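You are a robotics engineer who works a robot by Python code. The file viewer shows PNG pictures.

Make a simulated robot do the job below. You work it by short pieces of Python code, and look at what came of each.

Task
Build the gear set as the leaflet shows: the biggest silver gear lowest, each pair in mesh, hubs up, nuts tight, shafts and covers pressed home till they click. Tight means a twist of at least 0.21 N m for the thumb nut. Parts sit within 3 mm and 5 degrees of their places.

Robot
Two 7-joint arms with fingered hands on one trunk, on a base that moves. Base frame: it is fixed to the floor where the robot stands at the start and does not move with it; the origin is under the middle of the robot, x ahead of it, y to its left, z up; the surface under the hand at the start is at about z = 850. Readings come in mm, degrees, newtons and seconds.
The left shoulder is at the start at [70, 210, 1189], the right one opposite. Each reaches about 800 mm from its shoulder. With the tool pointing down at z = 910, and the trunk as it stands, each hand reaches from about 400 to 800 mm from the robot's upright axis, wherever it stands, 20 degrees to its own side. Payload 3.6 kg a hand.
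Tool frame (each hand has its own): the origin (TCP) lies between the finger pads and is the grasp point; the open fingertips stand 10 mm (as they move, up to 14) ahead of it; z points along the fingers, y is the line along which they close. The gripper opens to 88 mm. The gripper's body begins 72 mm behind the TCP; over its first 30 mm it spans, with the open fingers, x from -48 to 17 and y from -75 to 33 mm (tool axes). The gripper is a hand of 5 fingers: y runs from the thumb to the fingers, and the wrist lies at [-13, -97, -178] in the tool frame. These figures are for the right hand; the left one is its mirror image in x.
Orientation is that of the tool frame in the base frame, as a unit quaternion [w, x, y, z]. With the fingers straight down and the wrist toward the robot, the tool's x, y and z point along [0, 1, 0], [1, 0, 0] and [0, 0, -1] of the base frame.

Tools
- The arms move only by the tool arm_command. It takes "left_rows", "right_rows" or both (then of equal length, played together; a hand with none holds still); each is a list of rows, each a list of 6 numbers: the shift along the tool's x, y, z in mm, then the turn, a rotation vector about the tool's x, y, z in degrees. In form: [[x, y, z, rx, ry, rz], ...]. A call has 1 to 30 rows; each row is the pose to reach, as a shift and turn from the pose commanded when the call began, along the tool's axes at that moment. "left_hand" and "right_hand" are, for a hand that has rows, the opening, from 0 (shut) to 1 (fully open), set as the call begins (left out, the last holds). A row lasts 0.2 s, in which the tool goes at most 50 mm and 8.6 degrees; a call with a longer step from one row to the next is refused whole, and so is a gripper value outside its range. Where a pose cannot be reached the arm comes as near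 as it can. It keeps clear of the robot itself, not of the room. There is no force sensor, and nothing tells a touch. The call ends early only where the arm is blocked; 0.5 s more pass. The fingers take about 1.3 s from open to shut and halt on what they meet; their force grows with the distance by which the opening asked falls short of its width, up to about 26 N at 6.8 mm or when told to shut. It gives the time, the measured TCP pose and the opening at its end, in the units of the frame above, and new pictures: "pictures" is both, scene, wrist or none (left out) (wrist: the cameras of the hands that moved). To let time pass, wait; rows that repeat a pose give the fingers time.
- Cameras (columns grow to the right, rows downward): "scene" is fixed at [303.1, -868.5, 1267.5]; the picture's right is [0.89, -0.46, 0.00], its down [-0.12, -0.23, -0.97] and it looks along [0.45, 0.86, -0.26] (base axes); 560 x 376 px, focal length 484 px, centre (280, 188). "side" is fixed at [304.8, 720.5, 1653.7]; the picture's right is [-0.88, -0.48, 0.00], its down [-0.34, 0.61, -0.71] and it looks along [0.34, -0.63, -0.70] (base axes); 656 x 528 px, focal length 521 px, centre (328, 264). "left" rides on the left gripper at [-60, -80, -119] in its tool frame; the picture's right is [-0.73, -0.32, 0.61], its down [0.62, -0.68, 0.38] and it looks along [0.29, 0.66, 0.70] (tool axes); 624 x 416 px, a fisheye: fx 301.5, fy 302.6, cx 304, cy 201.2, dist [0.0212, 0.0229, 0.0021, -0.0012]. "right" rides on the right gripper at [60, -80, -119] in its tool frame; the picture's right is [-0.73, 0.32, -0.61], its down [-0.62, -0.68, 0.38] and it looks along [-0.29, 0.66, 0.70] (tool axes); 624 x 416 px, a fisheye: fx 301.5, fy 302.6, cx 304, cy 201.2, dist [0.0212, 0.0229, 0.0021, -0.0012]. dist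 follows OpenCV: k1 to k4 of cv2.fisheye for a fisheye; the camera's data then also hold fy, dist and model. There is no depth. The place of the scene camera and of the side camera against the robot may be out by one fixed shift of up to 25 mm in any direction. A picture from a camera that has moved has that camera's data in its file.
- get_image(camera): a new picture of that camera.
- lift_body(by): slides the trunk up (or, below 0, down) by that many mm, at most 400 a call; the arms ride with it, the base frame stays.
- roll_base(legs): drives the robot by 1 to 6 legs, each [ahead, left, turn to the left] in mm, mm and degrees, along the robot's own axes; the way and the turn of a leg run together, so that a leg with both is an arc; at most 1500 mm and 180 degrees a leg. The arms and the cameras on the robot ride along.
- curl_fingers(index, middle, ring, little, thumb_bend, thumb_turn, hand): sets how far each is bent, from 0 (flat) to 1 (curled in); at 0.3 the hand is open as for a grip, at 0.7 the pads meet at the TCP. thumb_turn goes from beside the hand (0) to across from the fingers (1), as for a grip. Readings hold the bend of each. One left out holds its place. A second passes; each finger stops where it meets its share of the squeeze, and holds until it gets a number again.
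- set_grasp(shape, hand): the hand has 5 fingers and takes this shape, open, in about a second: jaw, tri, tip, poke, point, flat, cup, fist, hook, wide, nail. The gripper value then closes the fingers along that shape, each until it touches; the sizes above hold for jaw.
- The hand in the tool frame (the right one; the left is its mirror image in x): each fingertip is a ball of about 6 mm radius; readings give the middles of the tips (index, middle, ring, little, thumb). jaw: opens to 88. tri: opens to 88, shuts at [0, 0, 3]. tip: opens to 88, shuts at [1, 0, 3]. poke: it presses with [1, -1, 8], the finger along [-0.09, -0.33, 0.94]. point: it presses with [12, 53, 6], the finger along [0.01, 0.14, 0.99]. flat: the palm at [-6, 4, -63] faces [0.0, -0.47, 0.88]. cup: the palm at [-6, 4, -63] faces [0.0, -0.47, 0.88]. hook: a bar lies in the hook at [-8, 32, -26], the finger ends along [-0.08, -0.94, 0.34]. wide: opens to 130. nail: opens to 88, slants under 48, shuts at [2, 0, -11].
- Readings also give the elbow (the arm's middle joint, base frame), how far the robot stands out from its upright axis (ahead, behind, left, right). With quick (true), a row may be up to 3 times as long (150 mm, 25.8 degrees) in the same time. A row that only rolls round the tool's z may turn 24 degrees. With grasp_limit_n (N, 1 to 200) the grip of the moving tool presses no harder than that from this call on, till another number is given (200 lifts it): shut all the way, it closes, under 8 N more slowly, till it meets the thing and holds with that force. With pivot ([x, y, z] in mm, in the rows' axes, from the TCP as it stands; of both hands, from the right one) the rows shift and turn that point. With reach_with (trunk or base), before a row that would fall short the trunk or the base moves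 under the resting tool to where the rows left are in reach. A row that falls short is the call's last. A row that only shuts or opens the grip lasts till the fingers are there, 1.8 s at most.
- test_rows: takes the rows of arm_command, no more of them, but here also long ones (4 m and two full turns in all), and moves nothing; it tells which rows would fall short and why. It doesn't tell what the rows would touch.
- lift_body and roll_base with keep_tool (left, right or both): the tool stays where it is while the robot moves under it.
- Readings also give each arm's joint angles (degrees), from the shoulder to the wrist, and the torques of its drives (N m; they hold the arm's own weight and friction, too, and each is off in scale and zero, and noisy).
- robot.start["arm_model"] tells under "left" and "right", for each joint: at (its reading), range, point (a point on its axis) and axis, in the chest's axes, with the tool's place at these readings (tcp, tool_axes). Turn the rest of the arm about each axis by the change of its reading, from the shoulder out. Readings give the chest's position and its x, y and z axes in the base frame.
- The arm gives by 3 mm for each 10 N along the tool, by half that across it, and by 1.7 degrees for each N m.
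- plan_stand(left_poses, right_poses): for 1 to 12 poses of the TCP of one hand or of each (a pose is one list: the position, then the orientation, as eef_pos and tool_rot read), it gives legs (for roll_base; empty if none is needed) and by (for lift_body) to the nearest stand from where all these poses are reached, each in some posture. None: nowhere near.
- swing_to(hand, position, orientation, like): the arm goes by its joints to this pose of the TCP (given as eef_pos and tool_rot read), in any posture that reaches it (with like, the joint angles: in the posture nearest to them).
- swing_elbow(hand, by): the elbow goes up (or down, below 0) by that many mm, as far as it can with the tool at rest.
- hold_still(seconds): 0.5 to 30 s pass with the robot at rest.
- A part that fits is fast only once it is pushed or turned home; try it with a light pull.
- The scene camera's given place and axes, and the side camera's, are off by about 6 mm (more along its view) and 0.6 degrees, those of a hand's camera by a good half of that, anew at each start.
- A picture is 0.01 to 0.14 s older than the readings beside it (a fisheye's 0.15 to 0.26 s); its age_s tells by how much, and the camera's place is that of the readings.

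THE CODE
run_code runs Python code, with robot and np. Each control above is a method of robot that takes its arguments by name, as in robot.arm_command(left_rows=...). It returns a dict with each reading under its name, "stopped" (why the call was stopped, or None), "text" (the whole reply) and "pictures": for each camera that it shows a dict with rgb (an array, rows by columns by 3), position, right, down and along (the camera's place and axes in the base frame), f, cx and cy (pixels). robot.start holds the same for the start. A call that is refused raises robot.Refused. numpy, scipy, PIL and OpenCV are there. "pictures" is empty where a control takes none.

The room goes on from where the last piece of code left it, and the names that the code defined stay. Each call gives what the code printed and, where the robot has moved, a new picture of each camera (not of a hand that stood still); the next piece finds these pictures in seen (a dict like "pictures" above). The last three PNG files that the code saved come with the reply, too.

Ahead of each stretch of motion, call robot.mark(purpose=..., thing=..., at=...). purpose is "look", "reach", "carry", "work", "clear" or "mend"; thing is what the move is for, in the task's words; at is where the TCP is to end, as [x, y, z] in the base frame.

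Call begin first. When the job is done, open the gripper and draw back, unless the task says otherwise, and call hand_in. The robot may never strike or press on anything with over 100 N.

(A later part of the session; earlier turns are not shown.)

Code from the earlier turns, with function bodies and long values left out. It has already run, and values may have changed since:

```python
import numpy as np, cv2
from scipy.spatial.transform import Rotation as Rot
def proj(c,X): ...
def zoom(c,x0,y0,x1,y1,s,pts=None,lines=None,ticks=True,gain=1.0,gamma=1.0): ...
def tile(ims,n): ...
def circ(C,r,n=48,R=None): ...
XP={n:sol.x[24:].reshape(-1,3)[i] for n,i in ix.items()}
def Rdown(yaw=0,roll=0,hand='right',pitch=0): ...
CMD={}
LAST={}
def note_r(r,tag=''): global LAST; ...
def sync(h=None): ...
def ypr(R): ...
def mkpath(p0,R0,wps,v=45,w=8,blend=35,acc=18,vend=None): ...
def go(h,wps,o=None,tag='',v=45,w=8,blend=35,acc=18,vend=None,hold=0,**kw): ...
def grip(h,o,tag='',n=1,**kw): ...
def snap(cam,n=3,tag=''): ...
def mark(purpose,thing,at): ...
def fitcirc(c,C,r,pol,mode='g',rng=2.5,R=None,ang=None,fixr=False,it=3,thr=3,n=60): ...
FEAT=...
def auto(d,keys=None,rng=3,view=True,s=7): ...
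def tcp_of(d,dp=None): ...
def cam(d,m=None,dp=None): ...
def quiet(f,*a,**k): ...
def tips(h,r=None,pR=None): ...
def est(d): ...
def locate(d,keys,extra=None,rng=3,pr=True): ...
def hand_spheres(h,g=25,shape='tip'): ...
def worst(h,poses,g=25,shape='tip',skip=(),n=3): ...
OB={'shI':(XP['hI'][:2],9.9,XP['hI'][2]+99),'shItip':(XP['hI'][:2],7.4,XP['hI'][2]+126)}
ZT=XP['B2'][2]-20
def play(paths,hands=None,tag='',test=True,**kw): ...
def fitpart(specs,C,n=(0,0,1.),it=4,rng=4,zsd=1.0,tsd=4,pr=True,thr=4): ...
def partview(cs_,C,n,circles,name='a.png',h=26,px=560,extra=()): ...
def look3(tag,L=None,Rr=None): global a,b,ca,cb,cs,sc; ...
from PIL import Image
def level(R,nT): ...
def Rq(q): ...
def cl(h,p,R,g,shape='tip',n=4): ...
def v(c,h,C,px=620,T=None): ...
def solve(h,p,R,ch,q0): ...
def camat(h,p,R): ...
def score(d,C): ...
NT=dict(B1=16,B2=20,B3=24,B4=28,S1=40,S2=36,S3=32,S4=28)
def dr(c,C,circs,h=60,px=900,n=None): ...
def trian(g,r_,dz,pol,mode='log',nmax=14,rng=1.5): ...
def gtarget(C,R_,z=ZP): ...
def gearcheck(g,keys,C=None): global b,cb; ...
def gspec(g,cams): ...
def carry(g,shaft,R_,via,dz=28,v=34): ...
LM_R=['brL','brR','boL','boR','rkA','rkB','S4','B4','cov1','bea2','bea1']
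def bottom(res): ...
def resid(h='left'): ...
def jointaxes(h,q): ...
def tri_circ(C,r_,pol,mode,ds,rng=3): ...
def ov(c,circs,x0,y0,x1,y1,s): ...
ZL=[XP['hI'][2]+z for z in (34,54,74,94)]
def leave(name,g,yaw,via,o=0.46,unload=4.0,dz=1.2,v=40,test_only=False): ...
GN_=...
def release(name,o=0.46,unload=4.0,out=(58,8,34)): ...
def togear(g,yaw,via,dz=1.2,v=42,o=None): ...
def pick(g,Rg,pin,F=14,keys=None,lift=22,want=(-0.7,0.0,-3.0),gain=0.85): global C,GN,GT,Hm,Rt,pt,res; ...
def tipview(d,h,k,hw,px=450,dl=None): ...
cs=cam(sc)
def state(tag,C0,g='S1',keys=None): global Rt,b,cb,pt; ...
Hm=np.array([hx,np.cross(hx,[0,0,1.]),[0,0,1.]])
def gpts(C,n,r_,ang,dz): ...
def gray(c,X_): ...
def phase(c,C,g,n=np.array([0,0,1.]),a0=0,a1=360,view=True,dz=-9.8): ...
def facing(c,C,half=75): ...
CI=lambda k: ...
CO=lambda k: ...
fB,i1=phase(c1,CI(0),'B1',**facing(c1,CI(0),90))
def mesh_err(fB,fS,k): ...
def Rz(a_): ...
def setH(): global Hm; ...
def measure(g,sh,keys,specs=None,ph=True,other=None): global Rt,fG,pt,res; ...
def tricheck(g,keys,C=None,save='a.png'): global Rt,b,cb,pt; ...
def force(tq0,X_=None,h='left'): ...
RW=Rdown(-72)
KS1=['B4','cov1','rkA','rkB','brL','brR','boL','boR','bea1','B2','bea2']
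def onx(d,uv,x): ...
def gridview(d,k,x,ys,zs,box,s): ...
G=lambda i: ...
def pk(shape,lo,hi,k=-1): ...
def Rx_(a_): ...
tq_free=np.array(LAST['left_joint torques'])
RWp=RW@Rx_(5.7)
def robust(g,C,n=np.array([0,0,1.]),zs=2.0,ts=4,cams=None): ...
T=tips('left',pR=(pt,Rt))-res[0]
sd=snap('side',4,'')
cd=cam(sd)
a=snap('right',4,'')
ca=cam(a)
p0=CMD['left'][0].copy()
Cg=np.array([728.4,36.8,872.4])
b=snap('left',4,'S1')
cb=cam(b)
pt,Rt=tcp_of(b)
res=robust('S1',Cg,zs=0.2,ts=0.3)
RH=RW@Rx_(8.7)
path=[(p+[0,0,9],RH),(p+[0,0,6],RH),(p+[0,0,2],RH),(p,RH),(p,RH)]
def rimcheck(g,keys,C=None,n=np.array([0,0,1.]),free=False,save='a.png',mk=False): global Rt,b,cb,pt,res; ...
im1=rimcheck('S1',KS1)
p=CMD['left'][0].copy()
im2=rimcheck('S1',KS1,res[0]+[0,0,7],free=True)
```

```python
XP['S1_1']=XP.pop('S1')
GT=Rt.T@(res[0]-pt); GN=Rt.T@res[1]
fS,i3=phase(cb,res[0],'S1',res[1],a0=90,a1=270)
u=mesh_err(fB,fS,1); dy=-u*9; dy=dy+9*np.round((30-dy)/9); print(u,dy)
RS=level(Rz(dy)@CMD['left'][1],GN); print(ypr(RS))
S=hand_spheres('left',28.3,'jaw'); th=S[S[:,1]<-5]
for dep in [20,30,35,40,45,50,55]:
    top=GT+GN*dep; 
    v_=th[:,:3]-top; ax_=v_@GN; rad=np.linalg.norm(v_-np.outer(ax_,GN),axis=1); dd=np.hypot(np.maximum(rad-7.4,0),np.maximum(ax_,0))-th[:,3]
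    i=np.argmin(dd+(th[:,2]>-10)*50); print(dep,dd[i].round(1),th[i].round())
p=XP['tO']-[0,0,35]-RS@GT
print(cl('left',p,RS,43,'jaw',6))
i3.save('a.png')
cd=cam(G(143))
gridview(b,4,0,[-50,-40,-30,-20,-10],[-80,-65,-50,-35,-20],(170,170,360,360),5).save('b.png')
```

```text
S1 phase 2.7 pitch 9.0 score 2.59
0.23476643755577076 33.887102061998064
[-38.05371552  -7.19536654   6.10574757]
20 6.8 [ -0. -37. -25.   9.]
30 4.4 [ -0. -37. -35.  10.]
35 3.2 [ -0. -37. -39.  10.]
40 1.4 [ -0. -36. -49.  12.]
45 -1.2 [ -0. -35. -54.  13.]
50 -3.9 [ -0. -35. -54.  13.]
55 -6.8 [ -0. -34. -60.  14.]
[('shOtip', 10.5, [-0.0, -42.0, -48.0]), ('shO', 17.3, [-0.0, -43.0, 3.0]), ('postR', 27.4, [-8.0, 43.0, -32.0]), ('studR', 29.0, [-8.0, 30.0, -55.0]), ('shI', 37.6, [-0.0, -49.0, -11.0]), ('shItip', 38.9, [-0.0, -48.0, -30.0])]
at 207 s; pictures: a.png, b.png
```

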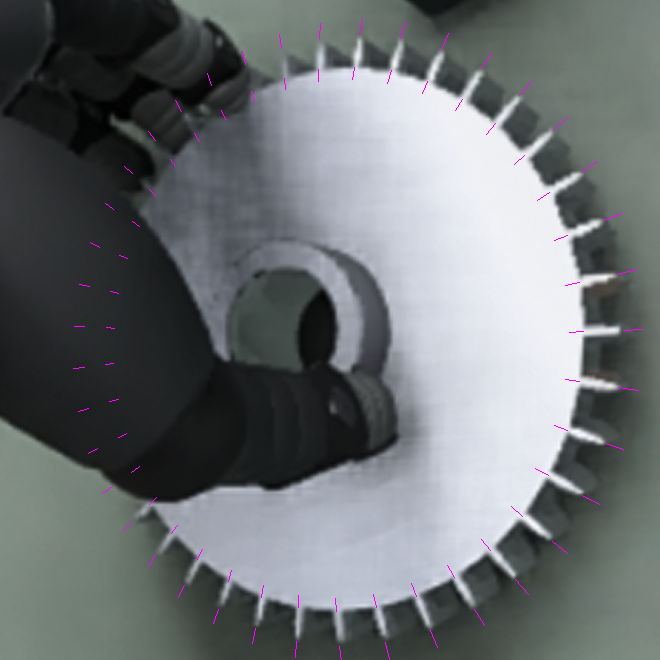

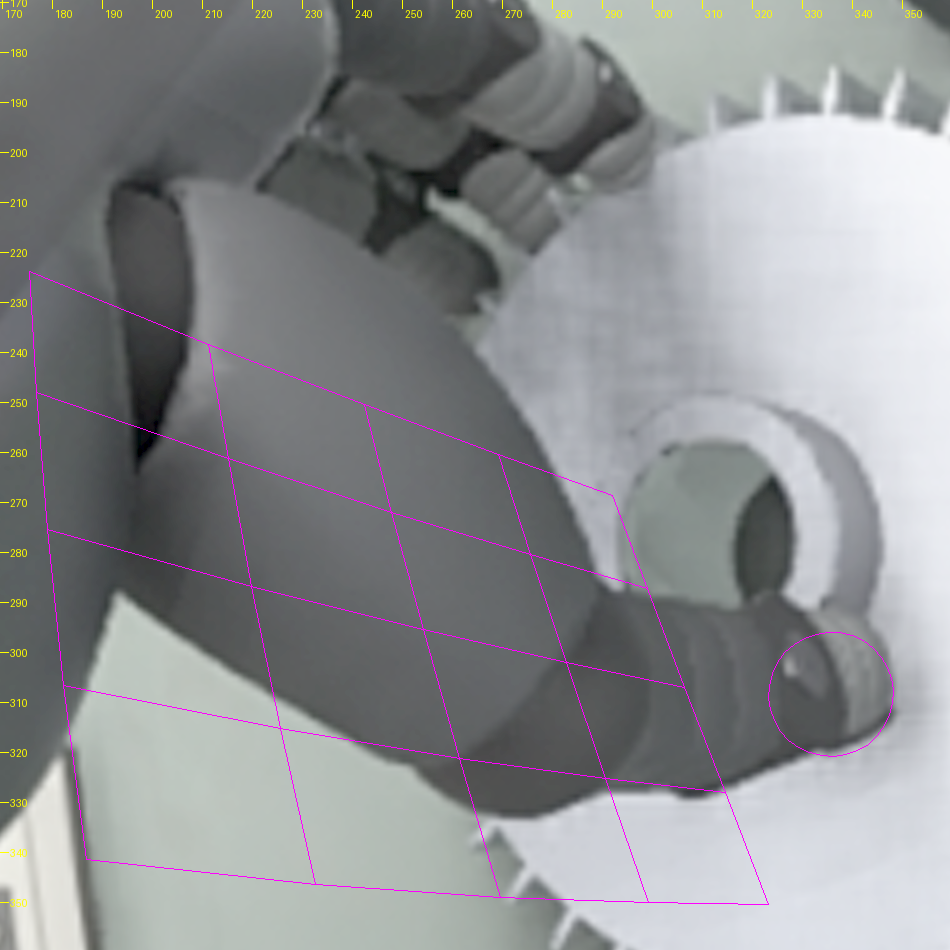

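```python
est(b); CMD['left']=(CMD['left'][0]+[0,0,0.3],CMD['left'][1])
p0,R0=CMD['left']
def gp(c_,R_): return np.array(c_,float)-R_@GT
tgt=gp(XP['tO']+[0,0,29.5],RS); Rm=level(Rz(dy*.3)@R0,GN)
wps=[(gp([727,30,940],R0),R0),(gp([724,-50,1010],Rm),Rm),(gp([712,-165,1046],RS),RS),(tgt+[14,2,3],RS),(tgt,RS)]
path=mkpath(p0,R0,wps,v=32,w=5,acc=9,blend=30)
print(len(path),worst('left',path,43,'jaw')[:4])
mark('carry',GN_['S1'],XP['hO']*[1,1,0]+[0,0,975])
r=play({'left':path+[path[-1]]},None,'carry S1')
print(LAST['left_fingertips'])
measure('S1','O',['pRs','tI','cov1','brL','brR','boL','boR','rkA','rkB'])
print('mesh err',mesh_err(fB,fG,1))
```

```text
15 [('table', np.float64(18.6), 0, [-7.0, 43.0, 3.0]), ('shOtip', np.float64(29.8), 13, [-0.0, -43.0, 3.0]), ('foot', np.float64(30.0), 0, [-7.0, 43.0, 3.0])]
left t=210.8 pos [ 648.6 -200.3 1034. ] ypr [-38.34  -7.29   6.13] gap 51.0 | meas-cmd [-0.6 -0.2 -0.8] rot [-0.01  0.13 -0.27]
   q [88.2, -12.4, -96.3, 86.4, 63.2, -71.7, 66.2] tq [13.99, -1.59, 8.76, 0.81, -0.6, 0.28, 0.03] stopped None
   meas-true [-0.8  0.8  1.1]
[[-4.5, 39.9, 4.4], [9.8, 45.1, 3.9], [20.8, 42.4, -0.1], [35.9, 37.7, -11.2], [0.5, -28.0, 3.0]]
locate right ['brL', 'brR', 'boL', 'boR', 'rkA', 'rkB', 'S4', 'B4', 'cov1', 'bea2', 'bea1'] dp [-0.21  0.17  0.1   0.02  0.17  0.06] max res px 0.53 tcp [ 738.67 -408.64 1110.06] [55.04 -0.17  0.18]
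locate left ['pRs', 'tI', 'cov1', 'brR', 'boR'] dp [-0.21  0.22  0.25 -0.01 -0.03 -0.01] max res px 0.2 tcp [ 648.64 -200.68 1033.9 ] [-38.29  -7.23   6.12]
part [ 643.67 -192.58 1038.21] tilt [1.26 1.09] inliers [43, 21, 15, 48] bias [ 0.2  -0.08 -1.1   0.17]
top [ 1.    0.41 26.66] bottom [0.56 0.03 6.66] tilt [1.26 1.09] in tool [ 3.29 -9.51 -2.76] gap 51.0 resid [-0.6 -0.2 -0.8]
S1 phase 0.15 pitch 9.0 score 2.38
mesh err -0.04856689577756246
at 211 s; pictures: scene, left, side, a.png, b.png
```

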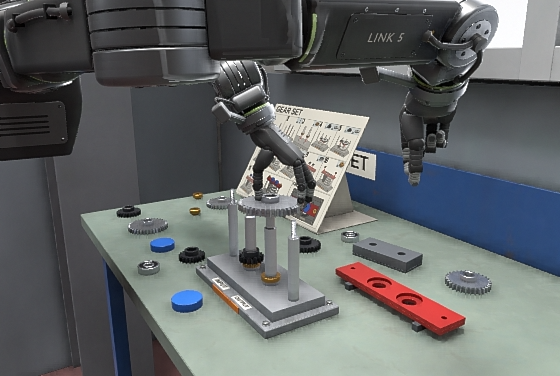

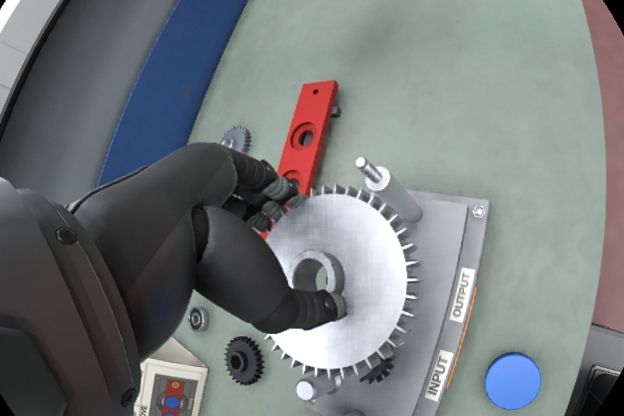

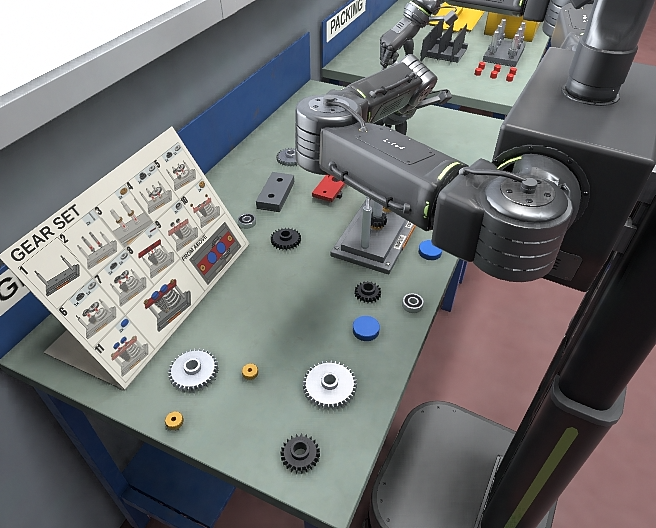

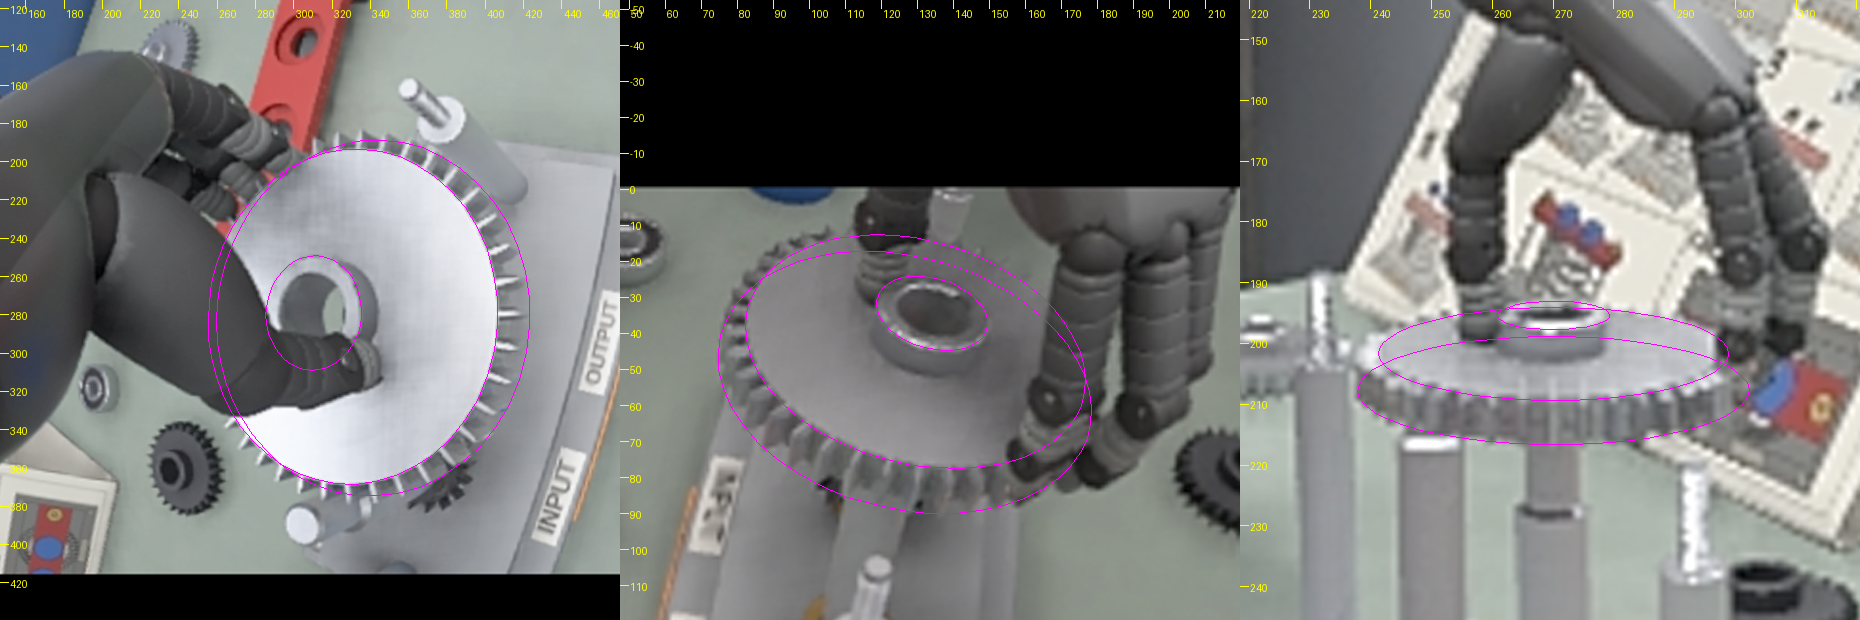

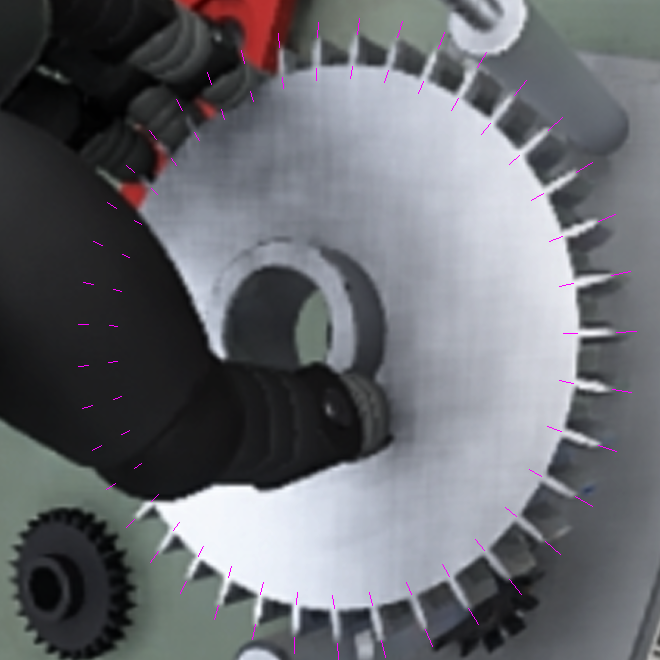

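```python
GT=Rt.T@(res[0]-pt); GN=Rt.T@res[1]
def lower(sh,dz_list,dyaw=0,lev=1.0,gain=0.8,v=10):
    """centre, level, and go down; dz = hub top relative to the shaft top"""
    p0,R0=CMD['left']; Rl_=level(R0,GN)
    Rn_=Rz(dyaw)@Rot.from_rotvec(Rot.from_matrix(Rl_@R0.T).as_rotvec()*lev).as_matrix()@R0
    G0=p0+R0@GT; top=res[0]-XP['t'+sh]; mid=top-8*res[1]
    Gm=G0-8*(R0@GN); Gm=Gm-np.r_[mid[:2],0]*gain
    def P_(dz): return Gm+8*(Rn_@GN)+[0,0,dz-top[2]]-Rn_@GT
    wps=[(P_(min(top[2]-3,24)),Rn_)]+[(P_(dz),Rn_) for dz in dz_list] if top[2]>22 else [(P_(dz),Rn_) for dz in dz_list]
    return go('left',wps,None,'lower',v=v,acc=4,blend=3,hold=1)
tq_hold=np.array(LAST['left_joint torques']); e0=resid()
r=lower('O',[-14],dyaw=0.4,v=9); print(force(tq_hold),resid()-e0,LAST['left_fingertips'])
measure('S1','O',['pRs','tI','cov1','brL','brR','boL','boR','rkA','rkB'],specs=lambda:[(cb,14.6,0,-1,'log',0),(cb,46.9,-9.8,-1,'log',0),(ca,46.9,-9.8,-1,'log',0)])
print('mesh err',mesh_err(fB,fG,1))
```

```text
left t=212.6 pos [ 647.8 -201.8  992.6] ypr [-37.54  -6.2    7.17] gap 51.0 | meas-cmd [-0.7 -1.5 -1.5] rot [ 0.02  0.16 -0.13]
   q [81.9, -13.5, -98.3, 84.5, 56.2, -72.1, 66.6] tq [13.25, -2.82, 8.5, 1.87, -0.57, 0.32, 0.07] stopped None
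   meas-true [-0.9 -0.4  0.4]
[1.  0.5 0.5] [-0.12150646 -1.26234937 -0.70077261] [[-4.5, 39.9, 4.4], [9.8, 45.1, 3.9], [23.2, 42.9, 0.6], [35.9, 37.7, -11.2], [0.5, -28.0, 3.0]]
locate right ['brL', 'brR', 'boL', 'boR', 'rkA', 'rkB', 'S4', 'B4', 'cov1', 'bea2', 'bea1'] dp [-0.2   0.1   0.21  0.03  0.15  0.05] max res px 0.33 tcp [ 738.73 -408.71 1110.07] [55.02 -0.15  0.18]
locate left ['pRs', 'tI', 'cov1', 'brR', 'boR'] dp [-0.16  0.94  0.62  0.02  0.   -0.05] max res px 0.33 tcp [ 647.51 -200.77  993.14] [-37.56  -6.18   7.19]
part [ 642.71 -192.7   997.29] tilt [0.85 0.52] inliers [20, 50, 39] bias [-0.17  0.19 -0.09]
top [  0.04   0.29 -14.27] bottom [ -0.25   0.11 -34.27] tilt [0.85 0.52] in tool [ 3.56 -9.28 -2.57] gap 51.0 resid [-0.7 -1.5 -1.5]
S1 phase 0.75 pitch 9.0 score 2.19
mesh err 0.018099770889103972
at 213 s; pictures: scene, left, side, a.png, b.png
```

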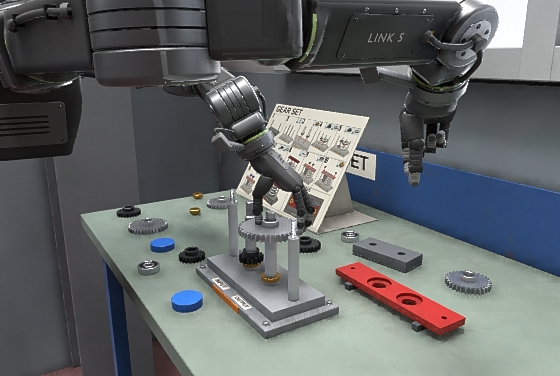

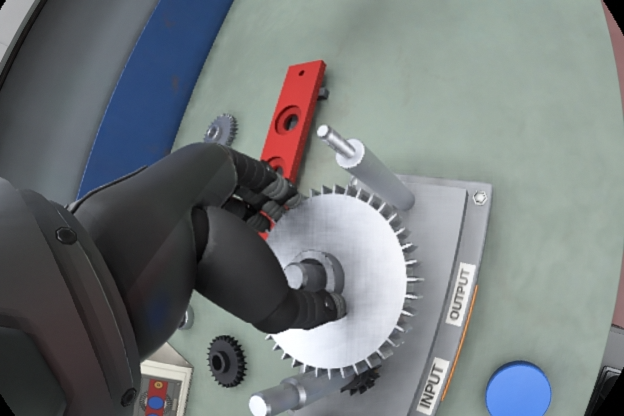

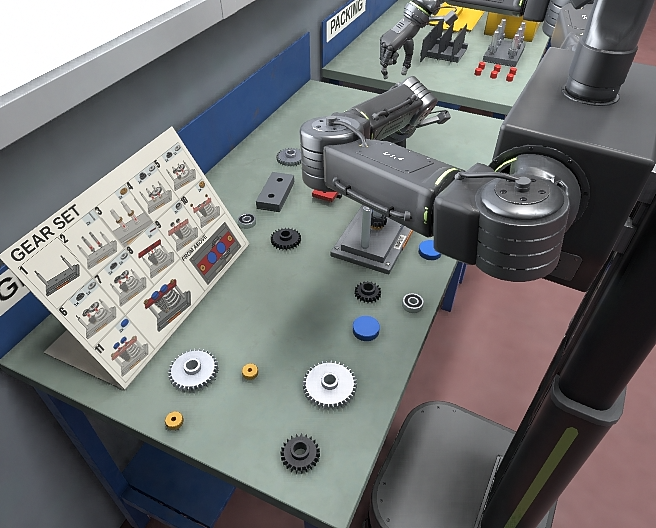

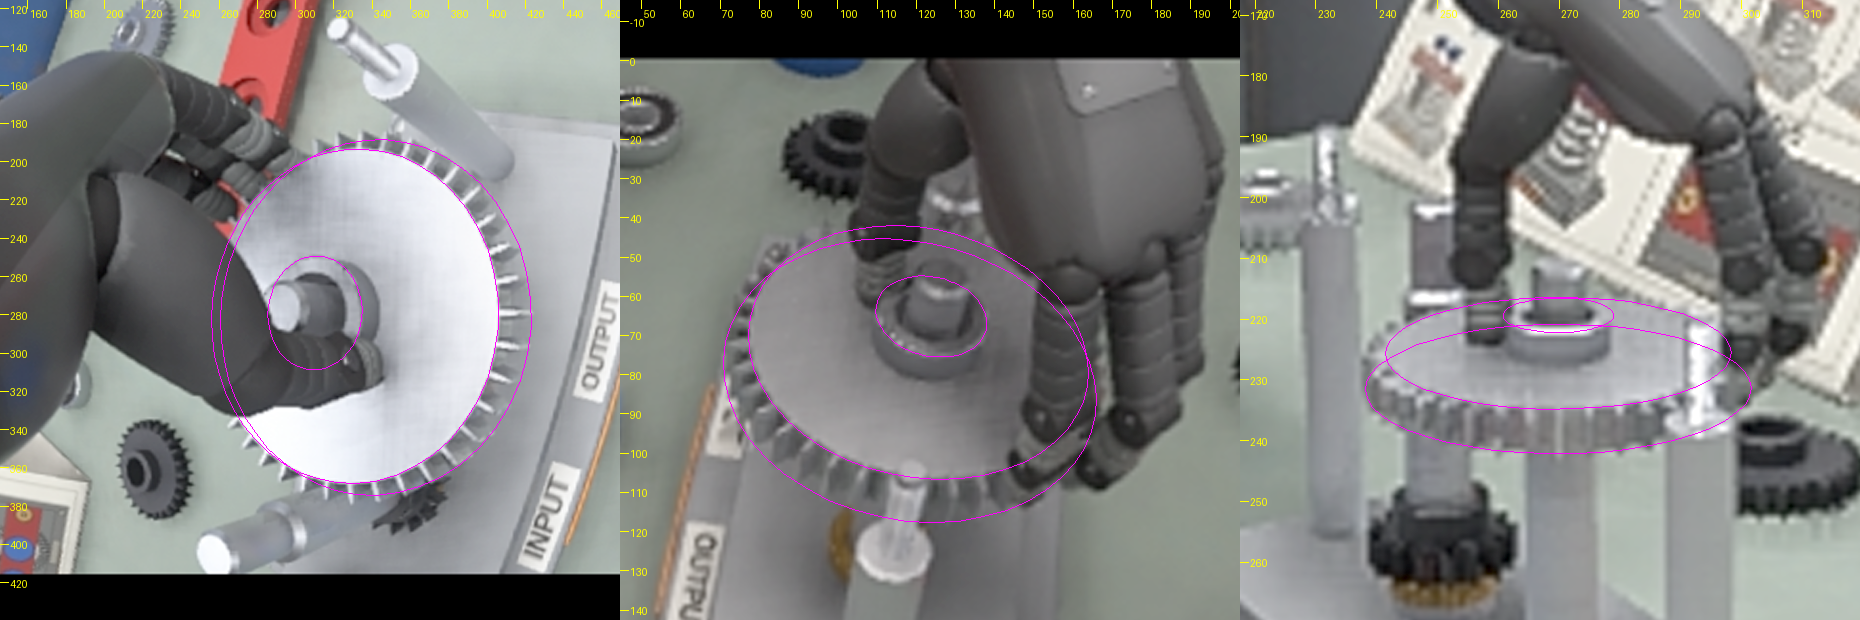

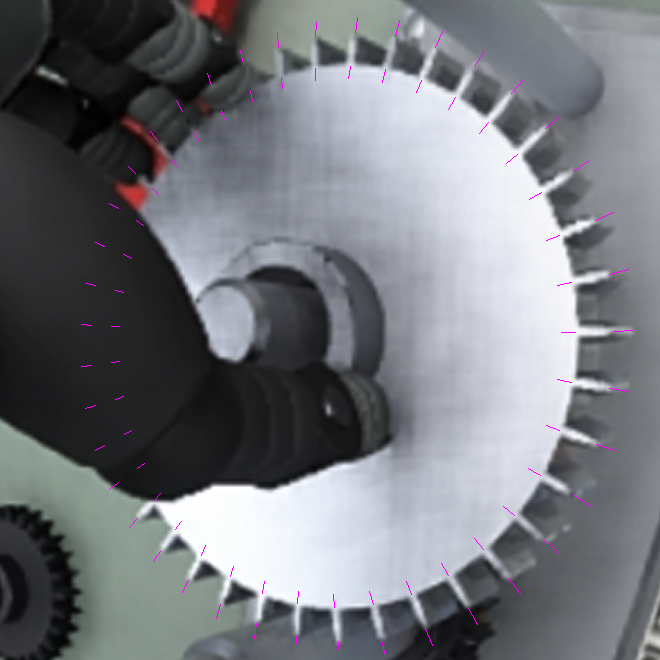

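```python
p=CMD['left'][0]+[0,0,-25]
r=go('left',[(p,CMD['left'][1])],None,'lower S1',v=10,acc=4); print(force(tq_hold),resid()-e0)
mark('clear',GN_['S1'],p+[0,0,70])
r=grip('left',0.68,'release S1',n=3)
look3('S1 on',L=['pRs','tI','cov1','brL','brR','boL','boR','rkA','rkB'])
fB,i1=phase(cb,CI(0),'B1',a0=110,a1=250); fS,i2=phase(cb,CO(0),'S1',a0=90,a1=270); print(mesh_err(fB,fS,1))
tile([ov(cs,[('hO',34,15),('hO',24,46.9),('hI',34,15)],225,225,315,300,8),zoom(ca,60,60,180,160,6,gamma=.8),i2.resize((600,600))],3).save('a.png')
```

```text
left t=214.1 pos [ 648.8 -201.8  968.5] ypr [-37.54  -6.2    7.17] gap 51.2 | meas-cmd [ 0.3 -1.5 -0.6] rot [ 0.02  0.16 -0.13]
   q [76.9, -13.5, -97.9, 82.9, 51.7, -72.4, 65.2] tq [12.19, -5.0, 8.08, 2.42, -0.42, 0.55, 0.13] stopped None
   meas-true [ 0.1 -0.4  1.3]
[2.5 2.2 1.6] [ 0.87849354 -1.26234937  0.19922739]
left t=216.6 pos [ 647.2 -201.6  967.9] ypr [-37.54  -6.35   7.22] gap 90.0 | meas-cmd [-1.3 -1.3 -1.2] rot [ 0.07  0.31 -0.12]
   q [76.8, -13.6, -97.9, 82.6, 51.8, -72.4, 65.1] tq [11.19, -2.84, 6.21, 1.63, -0.38, 0.08, 0.02] stopped None
locate right ['brL', 'brR', 'boL', 'boR', 'rkA', 'rkB', 'S4', 'B4', 'cov1', 'bea2', 'bea1'] dp [-0.12  0.09  0.22  0.01  0.14  0.06] max res px 0.31 tcp [ 738.38 -408.53 1110.39] [55.03 -0.13  0.16]
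locate left ['pRs', 'brR', 'boR'] dp [-0.22  0.48 -0.16 -0.04 -0.13  0.02] max res px 0.14 tcp [ 647.1  -201.68  967.86] [-37.54  -6.2    7.22]
B1 phase 13.12 pitch 22.5 score -0.14
S1 phase 8.55 pitch 9.0 score 0.97
0.45143310422243577
at 217 s; pictures: scene, left, side
```

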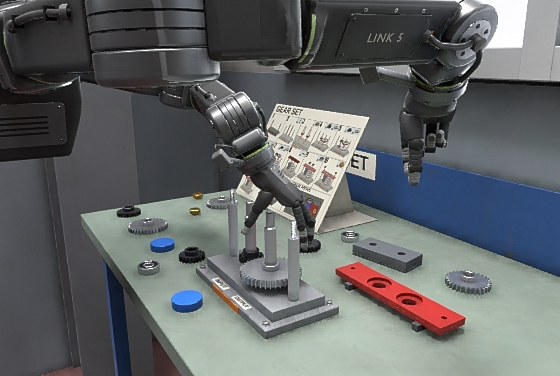

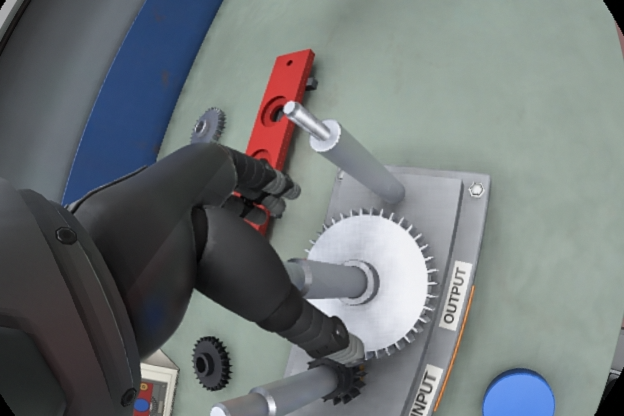

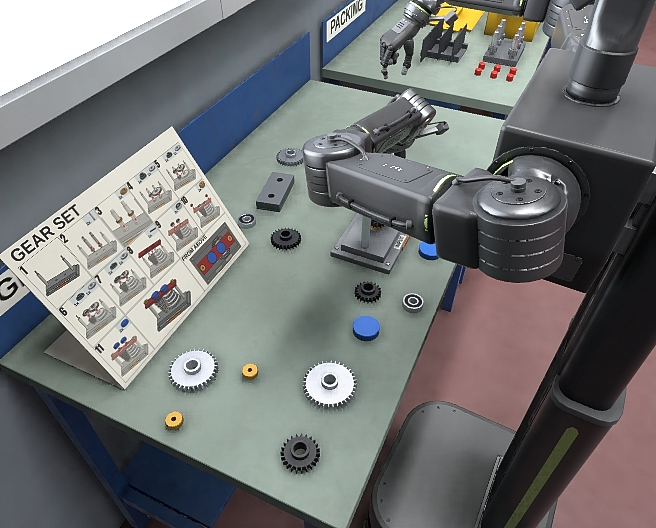

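```python
def seat(g,C,cams):
    rr=NT[g]*1.25-3.125
    sp=[(c,rr,-9.8,-1,'log',0) for c in cams]+[(cb,14.6,0,-1,'log',0)]
    r_=quiet(fitpart,sp,C,np.array([0,0,1.]),4,3,4,2); r_=fitpart(sp,r_[0],r_[1],4,2,4,2); print(g,'off seat',(r_[0]-C).round(2)); return r_
r_=seat('S1',CO(0),[cb,ca])
tile([ov(cs,[('hO',34,15),('hO',24,46.9),('hI',34,15)],225,230,315,300,8),zoom(ca,60,70,180,165,5.9,gamma=.8),zoom(cb,310,310,420,410,5.6,gamma=.8)],3).resize((1900,493)).save('a.png')
```

```text
part [ 642.72 -193.14  920.96] tilt [-0.43 -0.23] inliers [47, 48, 30] bias [-0.18  0.03 -0.15]
S1 off seat [ 0.04 -0.16  2.6 ]
at 217 s; pictures: a.png
```

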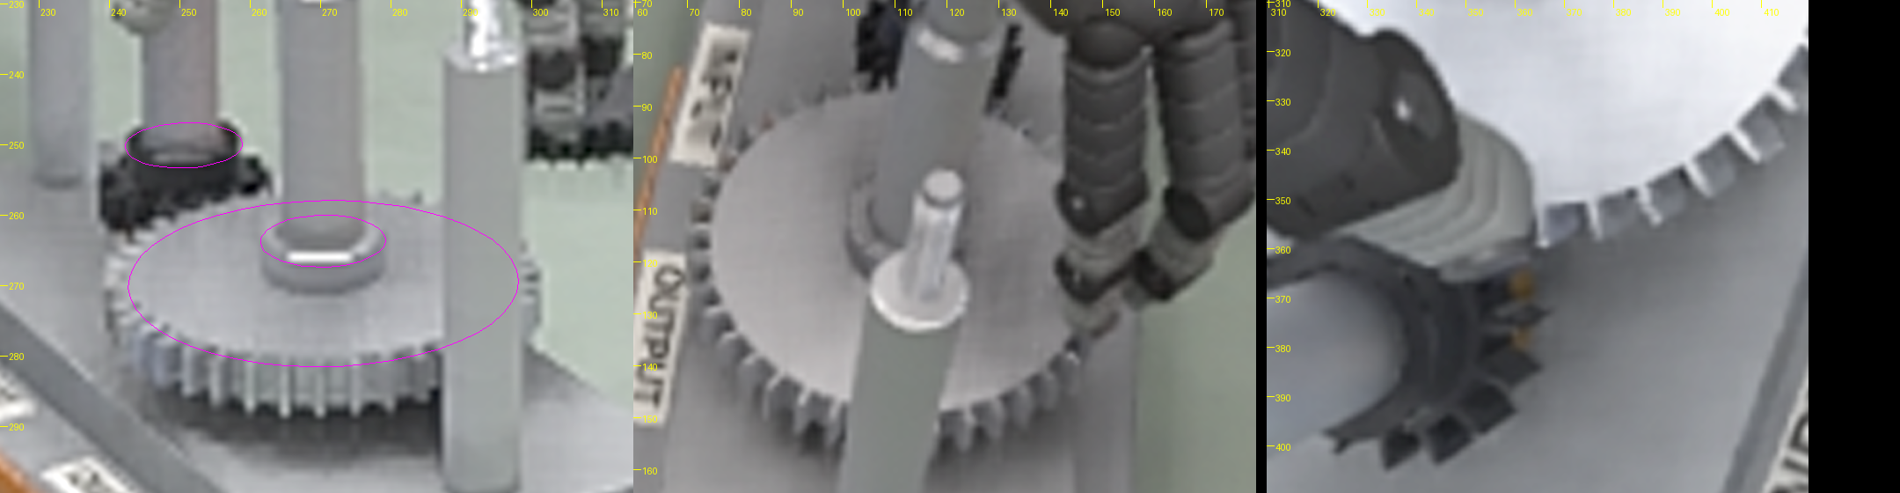

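```python
OB['S1']=(XP['hO'][:2].copy(),52.5,ZL[0]-10)
est(b); p0,R0=CMD['left']
r=go('left',[(p0+[3,-3,30],R0),(p0+[0,10,72],R0)],None,'clear S1',v=30,acc=12,blend=15)
r=robot.set_grasp(shape='tri',hand='left'); note_r(r,'tri')
look3('S1 on',L=['pRs','tI','tO','cov1','brL','brR','boL','boR','rkA','rkB']); r_=seat('S1',CO(0),[cb,ca])
def rimpose(g,yaw,mode,off=0):
    R_=Rdown(yaw); Rt_=NT[g]*1.25+2.5
    if mode=='RR':
        yo=min(off+Rt_+8.6,49.5); return np.r_[XP[g][:2],860.9]-R_@np.array([0.2,off,0]),R_@Rx_(1.0),min((2*yo-12)/88,1)
    span=Rt_-1+19; ph_=np.degrees(np.arctan(11.0/span)); yo=min(49.5,Rt_-10+7.5+3); yc=yo-Rt_-7.0
    return np.r_[XP[g][:2],ZT+4.6+3.0+yo*np.sin(np.radians(ph_))]-R_@np.array([0.2,yc,0]),R_@Rx_(ph_),min((2*yo-12)/88,1)
def torim(g,yaw,mode,via,off=0,dz=0.8,v=42,run=True):
    global tq_free
    p,Rg,o=rimpose(g,yaw,mode,off); p=p+[0,0,dz]; p0,R0=CMD['left']
    path=mkpath(p0,R0,via+[(p+[0,0,45],Rg),(p+[0,0,16],Rg)],v=v,acc=9,blend=30)
    print(len(path),o,worst('left',path,o*44+6,'tri')[:3])
    if run:
        mark('reach',GN_[g],p)
        play({'left':path},{'left':o},'to '+g); tq_free=np.array(LAST['left_joint torques'])
    return p,Rg
est(b)
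pg,Rg=torim('B2',-50,'RR',[(np.array([600,-50,1040.]),Rdown(-45))])
KB2=['cov1','bea1','brL','rkA','rkB','B4']
im=rimcheck('B2',KB2+['B2'])
```

```text
left t=218.1 pos [ 647.8 -192.9 1039.4] ypr [-37.54  -6.35   7.22] gap 90.0 | meas-cmd [ 0.7 -1.2 -0.5] rot [ 0.07  0.31 -0.12]
   q [86.5, -11.3, -93.7, 88.6, 60.6, -76.1, 65.8] tq [11.83, -0.96, 6.73, 1.25, -0.31, 0.01, 0.04] stopped None
   meas-true [-0.9 -1.5  0.2]
locate right ['brL', 'brR', 'boL', 'boR', 'rkA', 'rkB', 'S4', 'B4', 'cov1', 'bea2', 'bea1'] dp [-0.07  0.07  0.24  0.01  0.14  0.05] max res px 0.33 tcp [ 738.32 -408.55 1110.41] [55.02 -0.13  0.17]
locate left ['pRs', 'tI', 'tO', 'cov1', 'brL', 'brR', 'boL', 'boR'] dp [-0.16  0.85  0.49  0.   -0.05  0.01] max res px 0.2 tcp [ 647.32 -191.16 1040.03] [-37.51  -6.26   7.27]
part [ 642.69 -192.71  920.37] tilt [-0.24 -0.33] inliers [64, 58, 42] bias [ 0.26  0.07 -0.02]
S1 off seat [0.02 0.27 2.01]
12 0.6840909090909091 [('studL', np.float64(-1.6), 5, [7.0, 36.0, 3.0]), ('postL', np.float64(2.2), 6, [7.0, 44.0, -8.0]), ('table', np.float64(15.4), 11, [-7.0, 36.0, 3.0])]
left t=222.3 pos [590.   -4.1 984.1] ypr [-50.11   3.31  -3.07] gap 62.6 | meas-cmd [ 11.8 -47.2 106.4] rot [-3.83 -3.95 -0.09]
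   q [84.3, 28.6, -112.5, 136.6, 26.0, -61.8, 76.9] tq [10.17, -0.54, 5.61, 3.18, -0.9, 0.01, 0.03] stopped stopped in row 10 (left hand): the arm was blocked; the commanded pose is now the measured one
   meas-true [ 10.4 -47.  107.2]
Traceback (most recent call last):
  File "code150", line 22, in <module>
    pg,Rg=torim('B2',-50,'RR',[(np.array([600,-50,1040.]),Rdown(-45))])
          ~~~~~^^^^^^^^^^^^^^^^^^^^^^^^^^^^^^^^^^^^^^^^^^^^^^^^^^^^^^^^
  File "code150", line 19, in torim
    play({'left':path},{'left':o},'to '+g); tq_free=np.array(LAST['left_joint torques'])
    ~~~~^^^^^^^^^^^^^^^^^^^^^^^^^^^^^^^^^^
  File "code65", line 6, in play
    try: return _play(paths,hands,tag,test,**kw)
                ~~~~~^^^^^^^^^^^^^^^^^^^^^^^^^^^
RuntimeError: STOPPED stopped in row 10 (left hand): the arm was blocked; the commanded pose is now the measured one
at 222 s; pictures: scene, left, side
```

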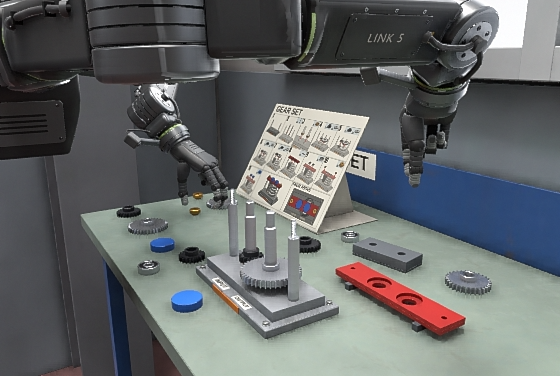

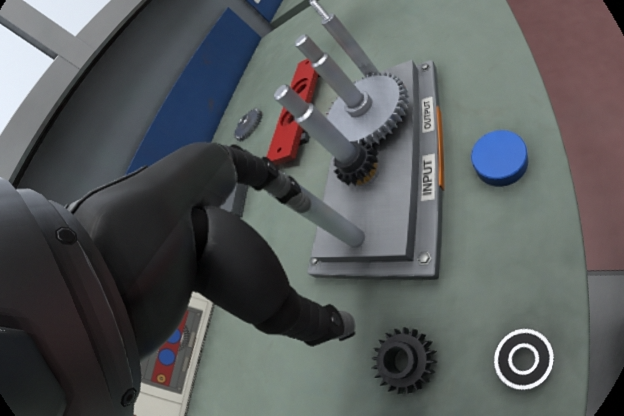

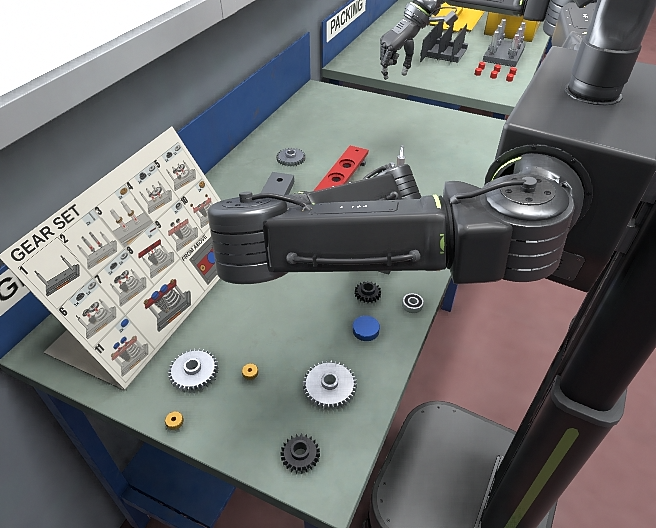

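```python
print(LAST['text'][:900])
sync()
b=snap('left',4,'blocked'); a=snap('right',4,'blocked'); sc=snap('scene',4,'blocked')
locate(b,['B2','bea1','cov1','brL','rkA','rkB'],rng=5); locate(a,LM_R); ca,cb,cs=cam(a),cam(b),cam(sc)
o_,im=auto(b,['tI','tO','pRs']); o_,im=auto(a,['tO','tI','pRs','pLs'])
pt,Rt=tcp_of(b); print(np.round(tips('left',pR=(pt,Rt))-XP['pLt'],1))
print(cl('left',pt,Rt,37,'tri'))
tile([zoom(cs,170,150,330,330,4.5,lines=[proj(cs,circ(XP[k],r_)) for k,r_ in [('pLs',9),('pLt',4),('pRs',9),('tI',7),('tO',7)]]),zoom(cb,230,60,450,290,3.5,lines=[proj(cb,circ(XP[k],r_)) for k,r_ in [('pLs',9),('pLt',4),('tI',7),('sFL',4)]])],2).save('a.png')
```

```text
time: 222.3
left_eef_pos: [590.0, -4.1, 984.1]
left_tool_rot: [0.035, 0.939, 0.341, 0.018]
left_finger_gap: 62.6
left_shape: tri
left_bend: [0.41, 0.45, 0.95, 0.96, 0.4, 0.99]
left_fingertips: [[-7.1, 37.6, 2.4], [8.8, 32.0, 4.5], [21.6, -6.0, -46.9], [31.3, -6.9, -51.2], [-0.7, -39.4, 3.4]]
left_joint angles: [84.3, 28.6, -112.5, 136.6, 26.0, -61.8, 76.9]
left_joint torques: [10.17, -0.54, 5.61, 3.18, -0.9, 0.01, 0.03]
left_elbow: [600.9, 362.3, 1231.7]
right_eef_pos: [739.3, -409.0, 1107.6]
right_tool_rot: [-0.001, 0.301, 0.954, 0.002]
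right_finger_gap: 36.0
right_shape: tip
right_bend: [0.53, 0.93, 0.95, 0.96, 0.55, 1.0]
right_fingertips: [[-0.4, 23.9, 3.7], [-7.7, -3.4, -39.5], [-20.9, -6.1, -47.0], [-31.6, -6.9, -52.0], [-0.1, -25.0, 2.4]]
right_joint angles: [102.8, 80.9, -102.1, 84.6, 122.5, -68.7, -57.3]
right_joint torques: [8.85, -2.19, 6.81, 0.33, 0.42, 0.2, 0.02]
right_elbow:
locate left ['B2', 'bea1', 'cov1', 'brL'] dp [-3.75  1.5   3.84 -0.18 -0.09 -0.05] max res px 1.18 tcp [585.9   -3.3  988.16] [-50.09   3.28  -3.2 ]
locate right ['brL', 'brR', 'boL', 'boR', 'rkA', 'rkB', 'S4', 'B4', 'cov1', 'bea2', 'bea1'] dp [-2.61  1.81  2.34  0.15  0.05  0.26] max res px 0.62 tcp [ 737.12 -407.48 1109.75] [55.24 -0.15  0.42]
tI d [-1.   0.4] r 5.98 rms 0.12 share 0.68 
tO d [-1.9  2.5] r 5.71 rms 0.13 share 0.53 BAD
pRs d [-2.8  5.2] r 7.8 rms 0.21 share 0.9 BAD
tO d [ 1.6 -1. ] r 5.91 rms 0.1 share 0.57 
tI d [ 1.4 -2.6] r 7.38 rms 0.22 share 0.88 BAD
pRs d [ 1.7 -1.8] r 8.68 rms 0.23 share 0.92 
[[-29.   16.6 -28.7]
 [-20.3  30.9 -31.1]
 [-37.7  71.1  17.2]
 [-31.1  78.2  21.5]
 [-73.3  79.5 -35.8]]
[('postL', 12.6, [7.0, 45.0, -8.0]), ('studL', 14.4, [7.0, 45.0, -8.0]), ('shI', 71.7, [-7.0, 45.0, -8.0]), ('shItip', 72.6, [-7.0, 45.0, -8.0])]
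at 222 s; pictures: a.png
```

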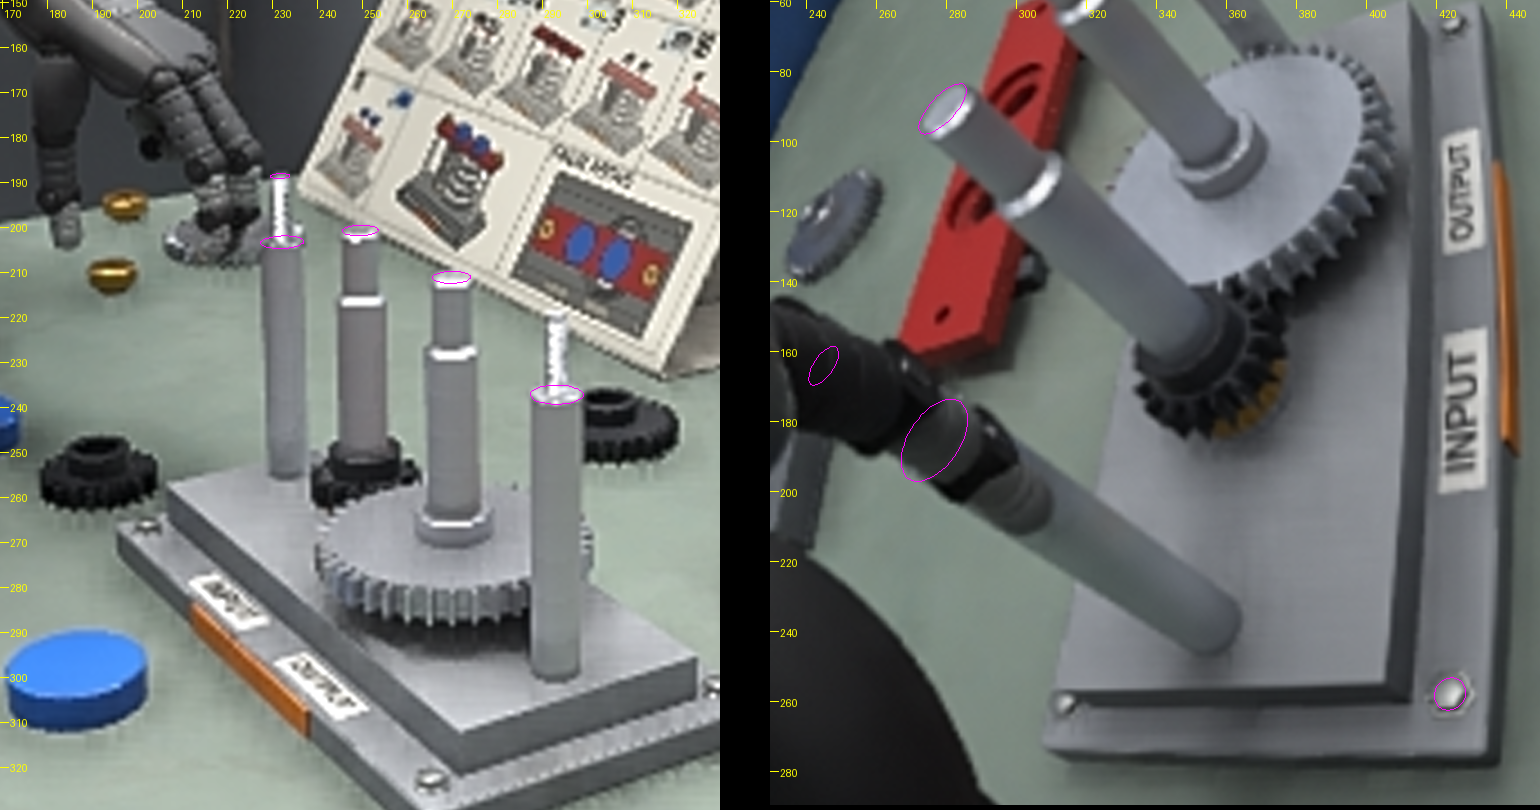

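```python
print(LM_R, globals().get('LM_L'), OB, GN_)
print({k:np.round(v_,1).tolist() for k,v_ in XP.items()})
print(FEAT)
a=snap('right',4,'chk'); b=snap('left',4,'chk'); sc=snap('scene',2,'chk'); sd=snap('side',2,'chk')
locate(a,LM_R,rng=4)
Image.fromarray(np.clip(b['rgb'],0,255).astype('uint8')).resize((1248,832),Image.LANCZOS).save('a.png')
Image.fromarray(np.clip(a['rgb'],0,255).astype('uint8')).resize((1248,832),Image.LANCZOS).save('b.png')
Image.fromarray(np.clip(sd['rgb'],0,255).astype('uint8')).resize((1312,1056),Image.LANCZOS).save('c.png')
print({k:v_ for k,v_ in LAST.items() if k not in('pictures','text')})
```

```text
['brL', 'brR', 'boL', 'boR', 'rkA', 'rkB', 'S4', 'B4', 'cov1', 'bea2', 'bea1'] ['pRs', 'cov1', 'brL', 'brR', 'boL', 'boR', 'rkA', 'rkB', 'tO', 'bea1', 'B2', 'B4', 'S4'] {'shI': (array([ 638.34203939, -123.16263983]), 9.9, np.float64(983.9545117439088)), 'shItip': (array([ 638.34203939, -123.16263983]), 7.4, np.float64(1010.9545117439088)), 'shO': (array([ 642.93765357, -193.03485965]), 9.9, np.float64(983.9431515712312)), 'shOtip': (array([ 642.93765357, -193.03485965]), 7.4, np.float64(1010.9431515712312)), 'B1': (array([ 638.10552293, -123.12029555]), 22.5, np.float64(908.3565768257282)), 'S1': (array([ 642.67322164, -192.9820329 ]), 52.5, np.float64(908.3565768257282))} {'B1': 'smallest black gear', 'B2': 'second black gear', 'B3': 'third black gear', 'B4': 'biggest black gear', 'S1': 'biggest silver gear', 'S2': 'second silver gear', 'S3': 'third silver gear', 'S4': 'smallest silver gear'}
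{'B2': [578.3, 43.2, 872.4], 'B3': [522.7, 409.2, 872.4], 'B4': [815.4, -17.2, 872.4], 'S2': [542.3, 275.5, 872.4], 'S3': [771.8, 366.5, 872.4], 'S4': [983.6, -314.1, 872.4], 'bea1': [485.4, 27.6, 864.6], 'bea2': [929.5, -26.4, 864.7], 'boL': [817.1, -266.2, 868.7], 'boR': [822.2, -336.0, 868.7], 'brL': [812.4, -196.3, 874.8], 'brR': [827.2, -405.8, 874.8], 'cFL': [582.4, -40.3, 884.3], 'cFR': [598.5, -282.5, 884.3], 'cov1': [510.7, -139.1, 864.5], 'cov2': [540.1, 131.4, 864.5], 'hI': [638.1, -123.1, 884.4], 'hO': [642.7, -193.0, 884.3], 'nut1': [678.0, 323.1, 866.7], 'nut2': [733.1, 462.6, 866.7], 'pLs': [633.7, -53.3, 988.7], 'pLt': [633.7, -53.3, 1017.4], 'pRs': [647.3, -262.6, 988.7], 'pRt': [647.2, -262.6, 1017.4], 'sBR': [708.3, -273.7, 868.6], 'sFL': [572.3, -42.2, 868.6], 'sFR': [588.2, -281.2, 868.6], 'shA': [919.6, -118.9, 1001.4], 'shB': [937.7, -186.4, 1001.3], 'rkA': [920.3, -119.2, 874.8], 'rkB': [938.6, -186.6, 874.8], 'tI': [638.2, -123.1, 1011.6], 'tO': [642.7, -193.0, 1011.6], 'ring1old': [665.2, 45.8, 858.3], 'ring1b': [672.0, 95.8, 858.3], 'ring2b': [662.5, 435.7, 858.3], 'B1_0': [616.7, 156.6, 872.4], 'S1_0': [760.8, 178.0, 872.4], 'S1_1': [728.4, 37.4, 872.4]}
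{'hI': (7.7, 1, 'g'), 'hO': (7.7, 1, 'g'), 'ring1': (10, 1, 'brass'), 'ring2': (10, 1, 'brass'), 'brL': (4.5, 1, 'R'), 'brR': (4.5, 1, 'R'), 'boL': (11, 1, 'R'), 'boR': (11, 1, 'R'), 'cov1': (25.7, -1, 'B'), 'cov2': (25.7, -1, 'B'), 'nut1': (4, 1, 'R'), 'nut2': (4, 1, 'R'), 'bea1': (17.5, 1, 'g'), 'bea2': (17.5, 1, 'g'), 'S1': (10, 1, 'log'), 'S2': (10, 1, 'log'), 'S3': (10, 1, 'log'), 'S4': (10, 1, 'log'), 'B1': (10, 1, 'log'), 'B2': (10, 1, 'log'), 'B3': (10, 1, 'log'), 'B4': (10, 1, 'log'), 'rkA': (7.7, 1, 'g'), 'rkB': (7.7, 1, 'g'), 'tI': (6, -1, 'g'), 'pRs': (9, -1, 'g'), 'pLs': (9, -1, 'g'), 'tO': (6, -1, 'g')}
locate right ['brL', 'brR', 'boL', 'boR', 'rkA', 'rkB', 'S4', 'B4', 'cov1', 'bea2', 'bea1'] dp [-2.59  1.76  2.29  0.16  0.04  0.27] max res px 0.64 tcp [ 737.14 -407.53 1109.71] [55.25 -0.14  0.43]
{'stopped': 'stopped in row 10 (left hand): the arm was blocked; the commanded pose is now the measured one', 'time': 222.3, 'left_eef_pos': [590.0, -4.1, 984.1], 'left_tool_rot': [0.035, 0.939, 0.341, 0.018], 'left_finger_gap': 62.6, 'left_shape': 'tri', 'left_bend': [0.41, 0.45, 0.95, 0.96, 0.4, 0.99], 'left_fingertips': [[-7.1, 37.6, 2.4], [8.8, 32.0, 4.5], [21.6, -6.0, -46.9], [31.3, -6.9, -51.2], [-0.7, -39.4, 3.4]], 'left_joint angles': [84.3, 28.6, -112.5, 136.6, 26.0, -61.8, 76.9], 'left_joint torques': [10.17, -0.54, 5.61, 3.18, -0.9, 0.01, 0.03], 'left_elbow': [600.9, 362.3, 1231.7], 'right_eef_pos': [739.3, -409.0, 1107.6], 'right_tool_rot': [-0.001, 0.301, 0.954, 0.002], 'right_finger_gap': 36.0, 'right_shape': 'tip', 'right_bend': [0.53, 0.93, 0.95, 0.96, 0.55, 1.0], 'right_fingertips': [[-0.4, 23.9, 3.7], [-7.7, -3.4, -39.5], [-20.9, -6.1, -47.0], [-31.6, -6.9, -52.0], [-0.1, -25.0, 2.4]], 'right_joint angles': [102.8, 80.9, -102.1, 84.6, 122.5, -68.7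, -57.3], 'right_joint torques': [8.85, -2.19, 6.81, 0.33, 0.42, 0.2, 0.02], 'right_elbow': [397.6, -486.0, 1282.3], "left joints allow a turn about the tool's z of": [60.0, -20.0], 'trunk travel left (down, up)': [-810.0, 130.0], 'robot x, y, heading': [254.3, 27.7, 0.3], 'stands out': [540.0, 267.0, 399.0, 585.0], 'chest position': [256.4, 24.5, 1272.5], 'chest axes': [[1.0, -0.0011, -0.0018], [0.0011, 1.0, 0.0027], [0.0018, -0.0027, 1.0]], 'stopped in row 10 (left hand)': 'the arm was blocked; the commanded pose is now the measured one'}
at 222 s; pictures: a.png, b.png, c.png
```

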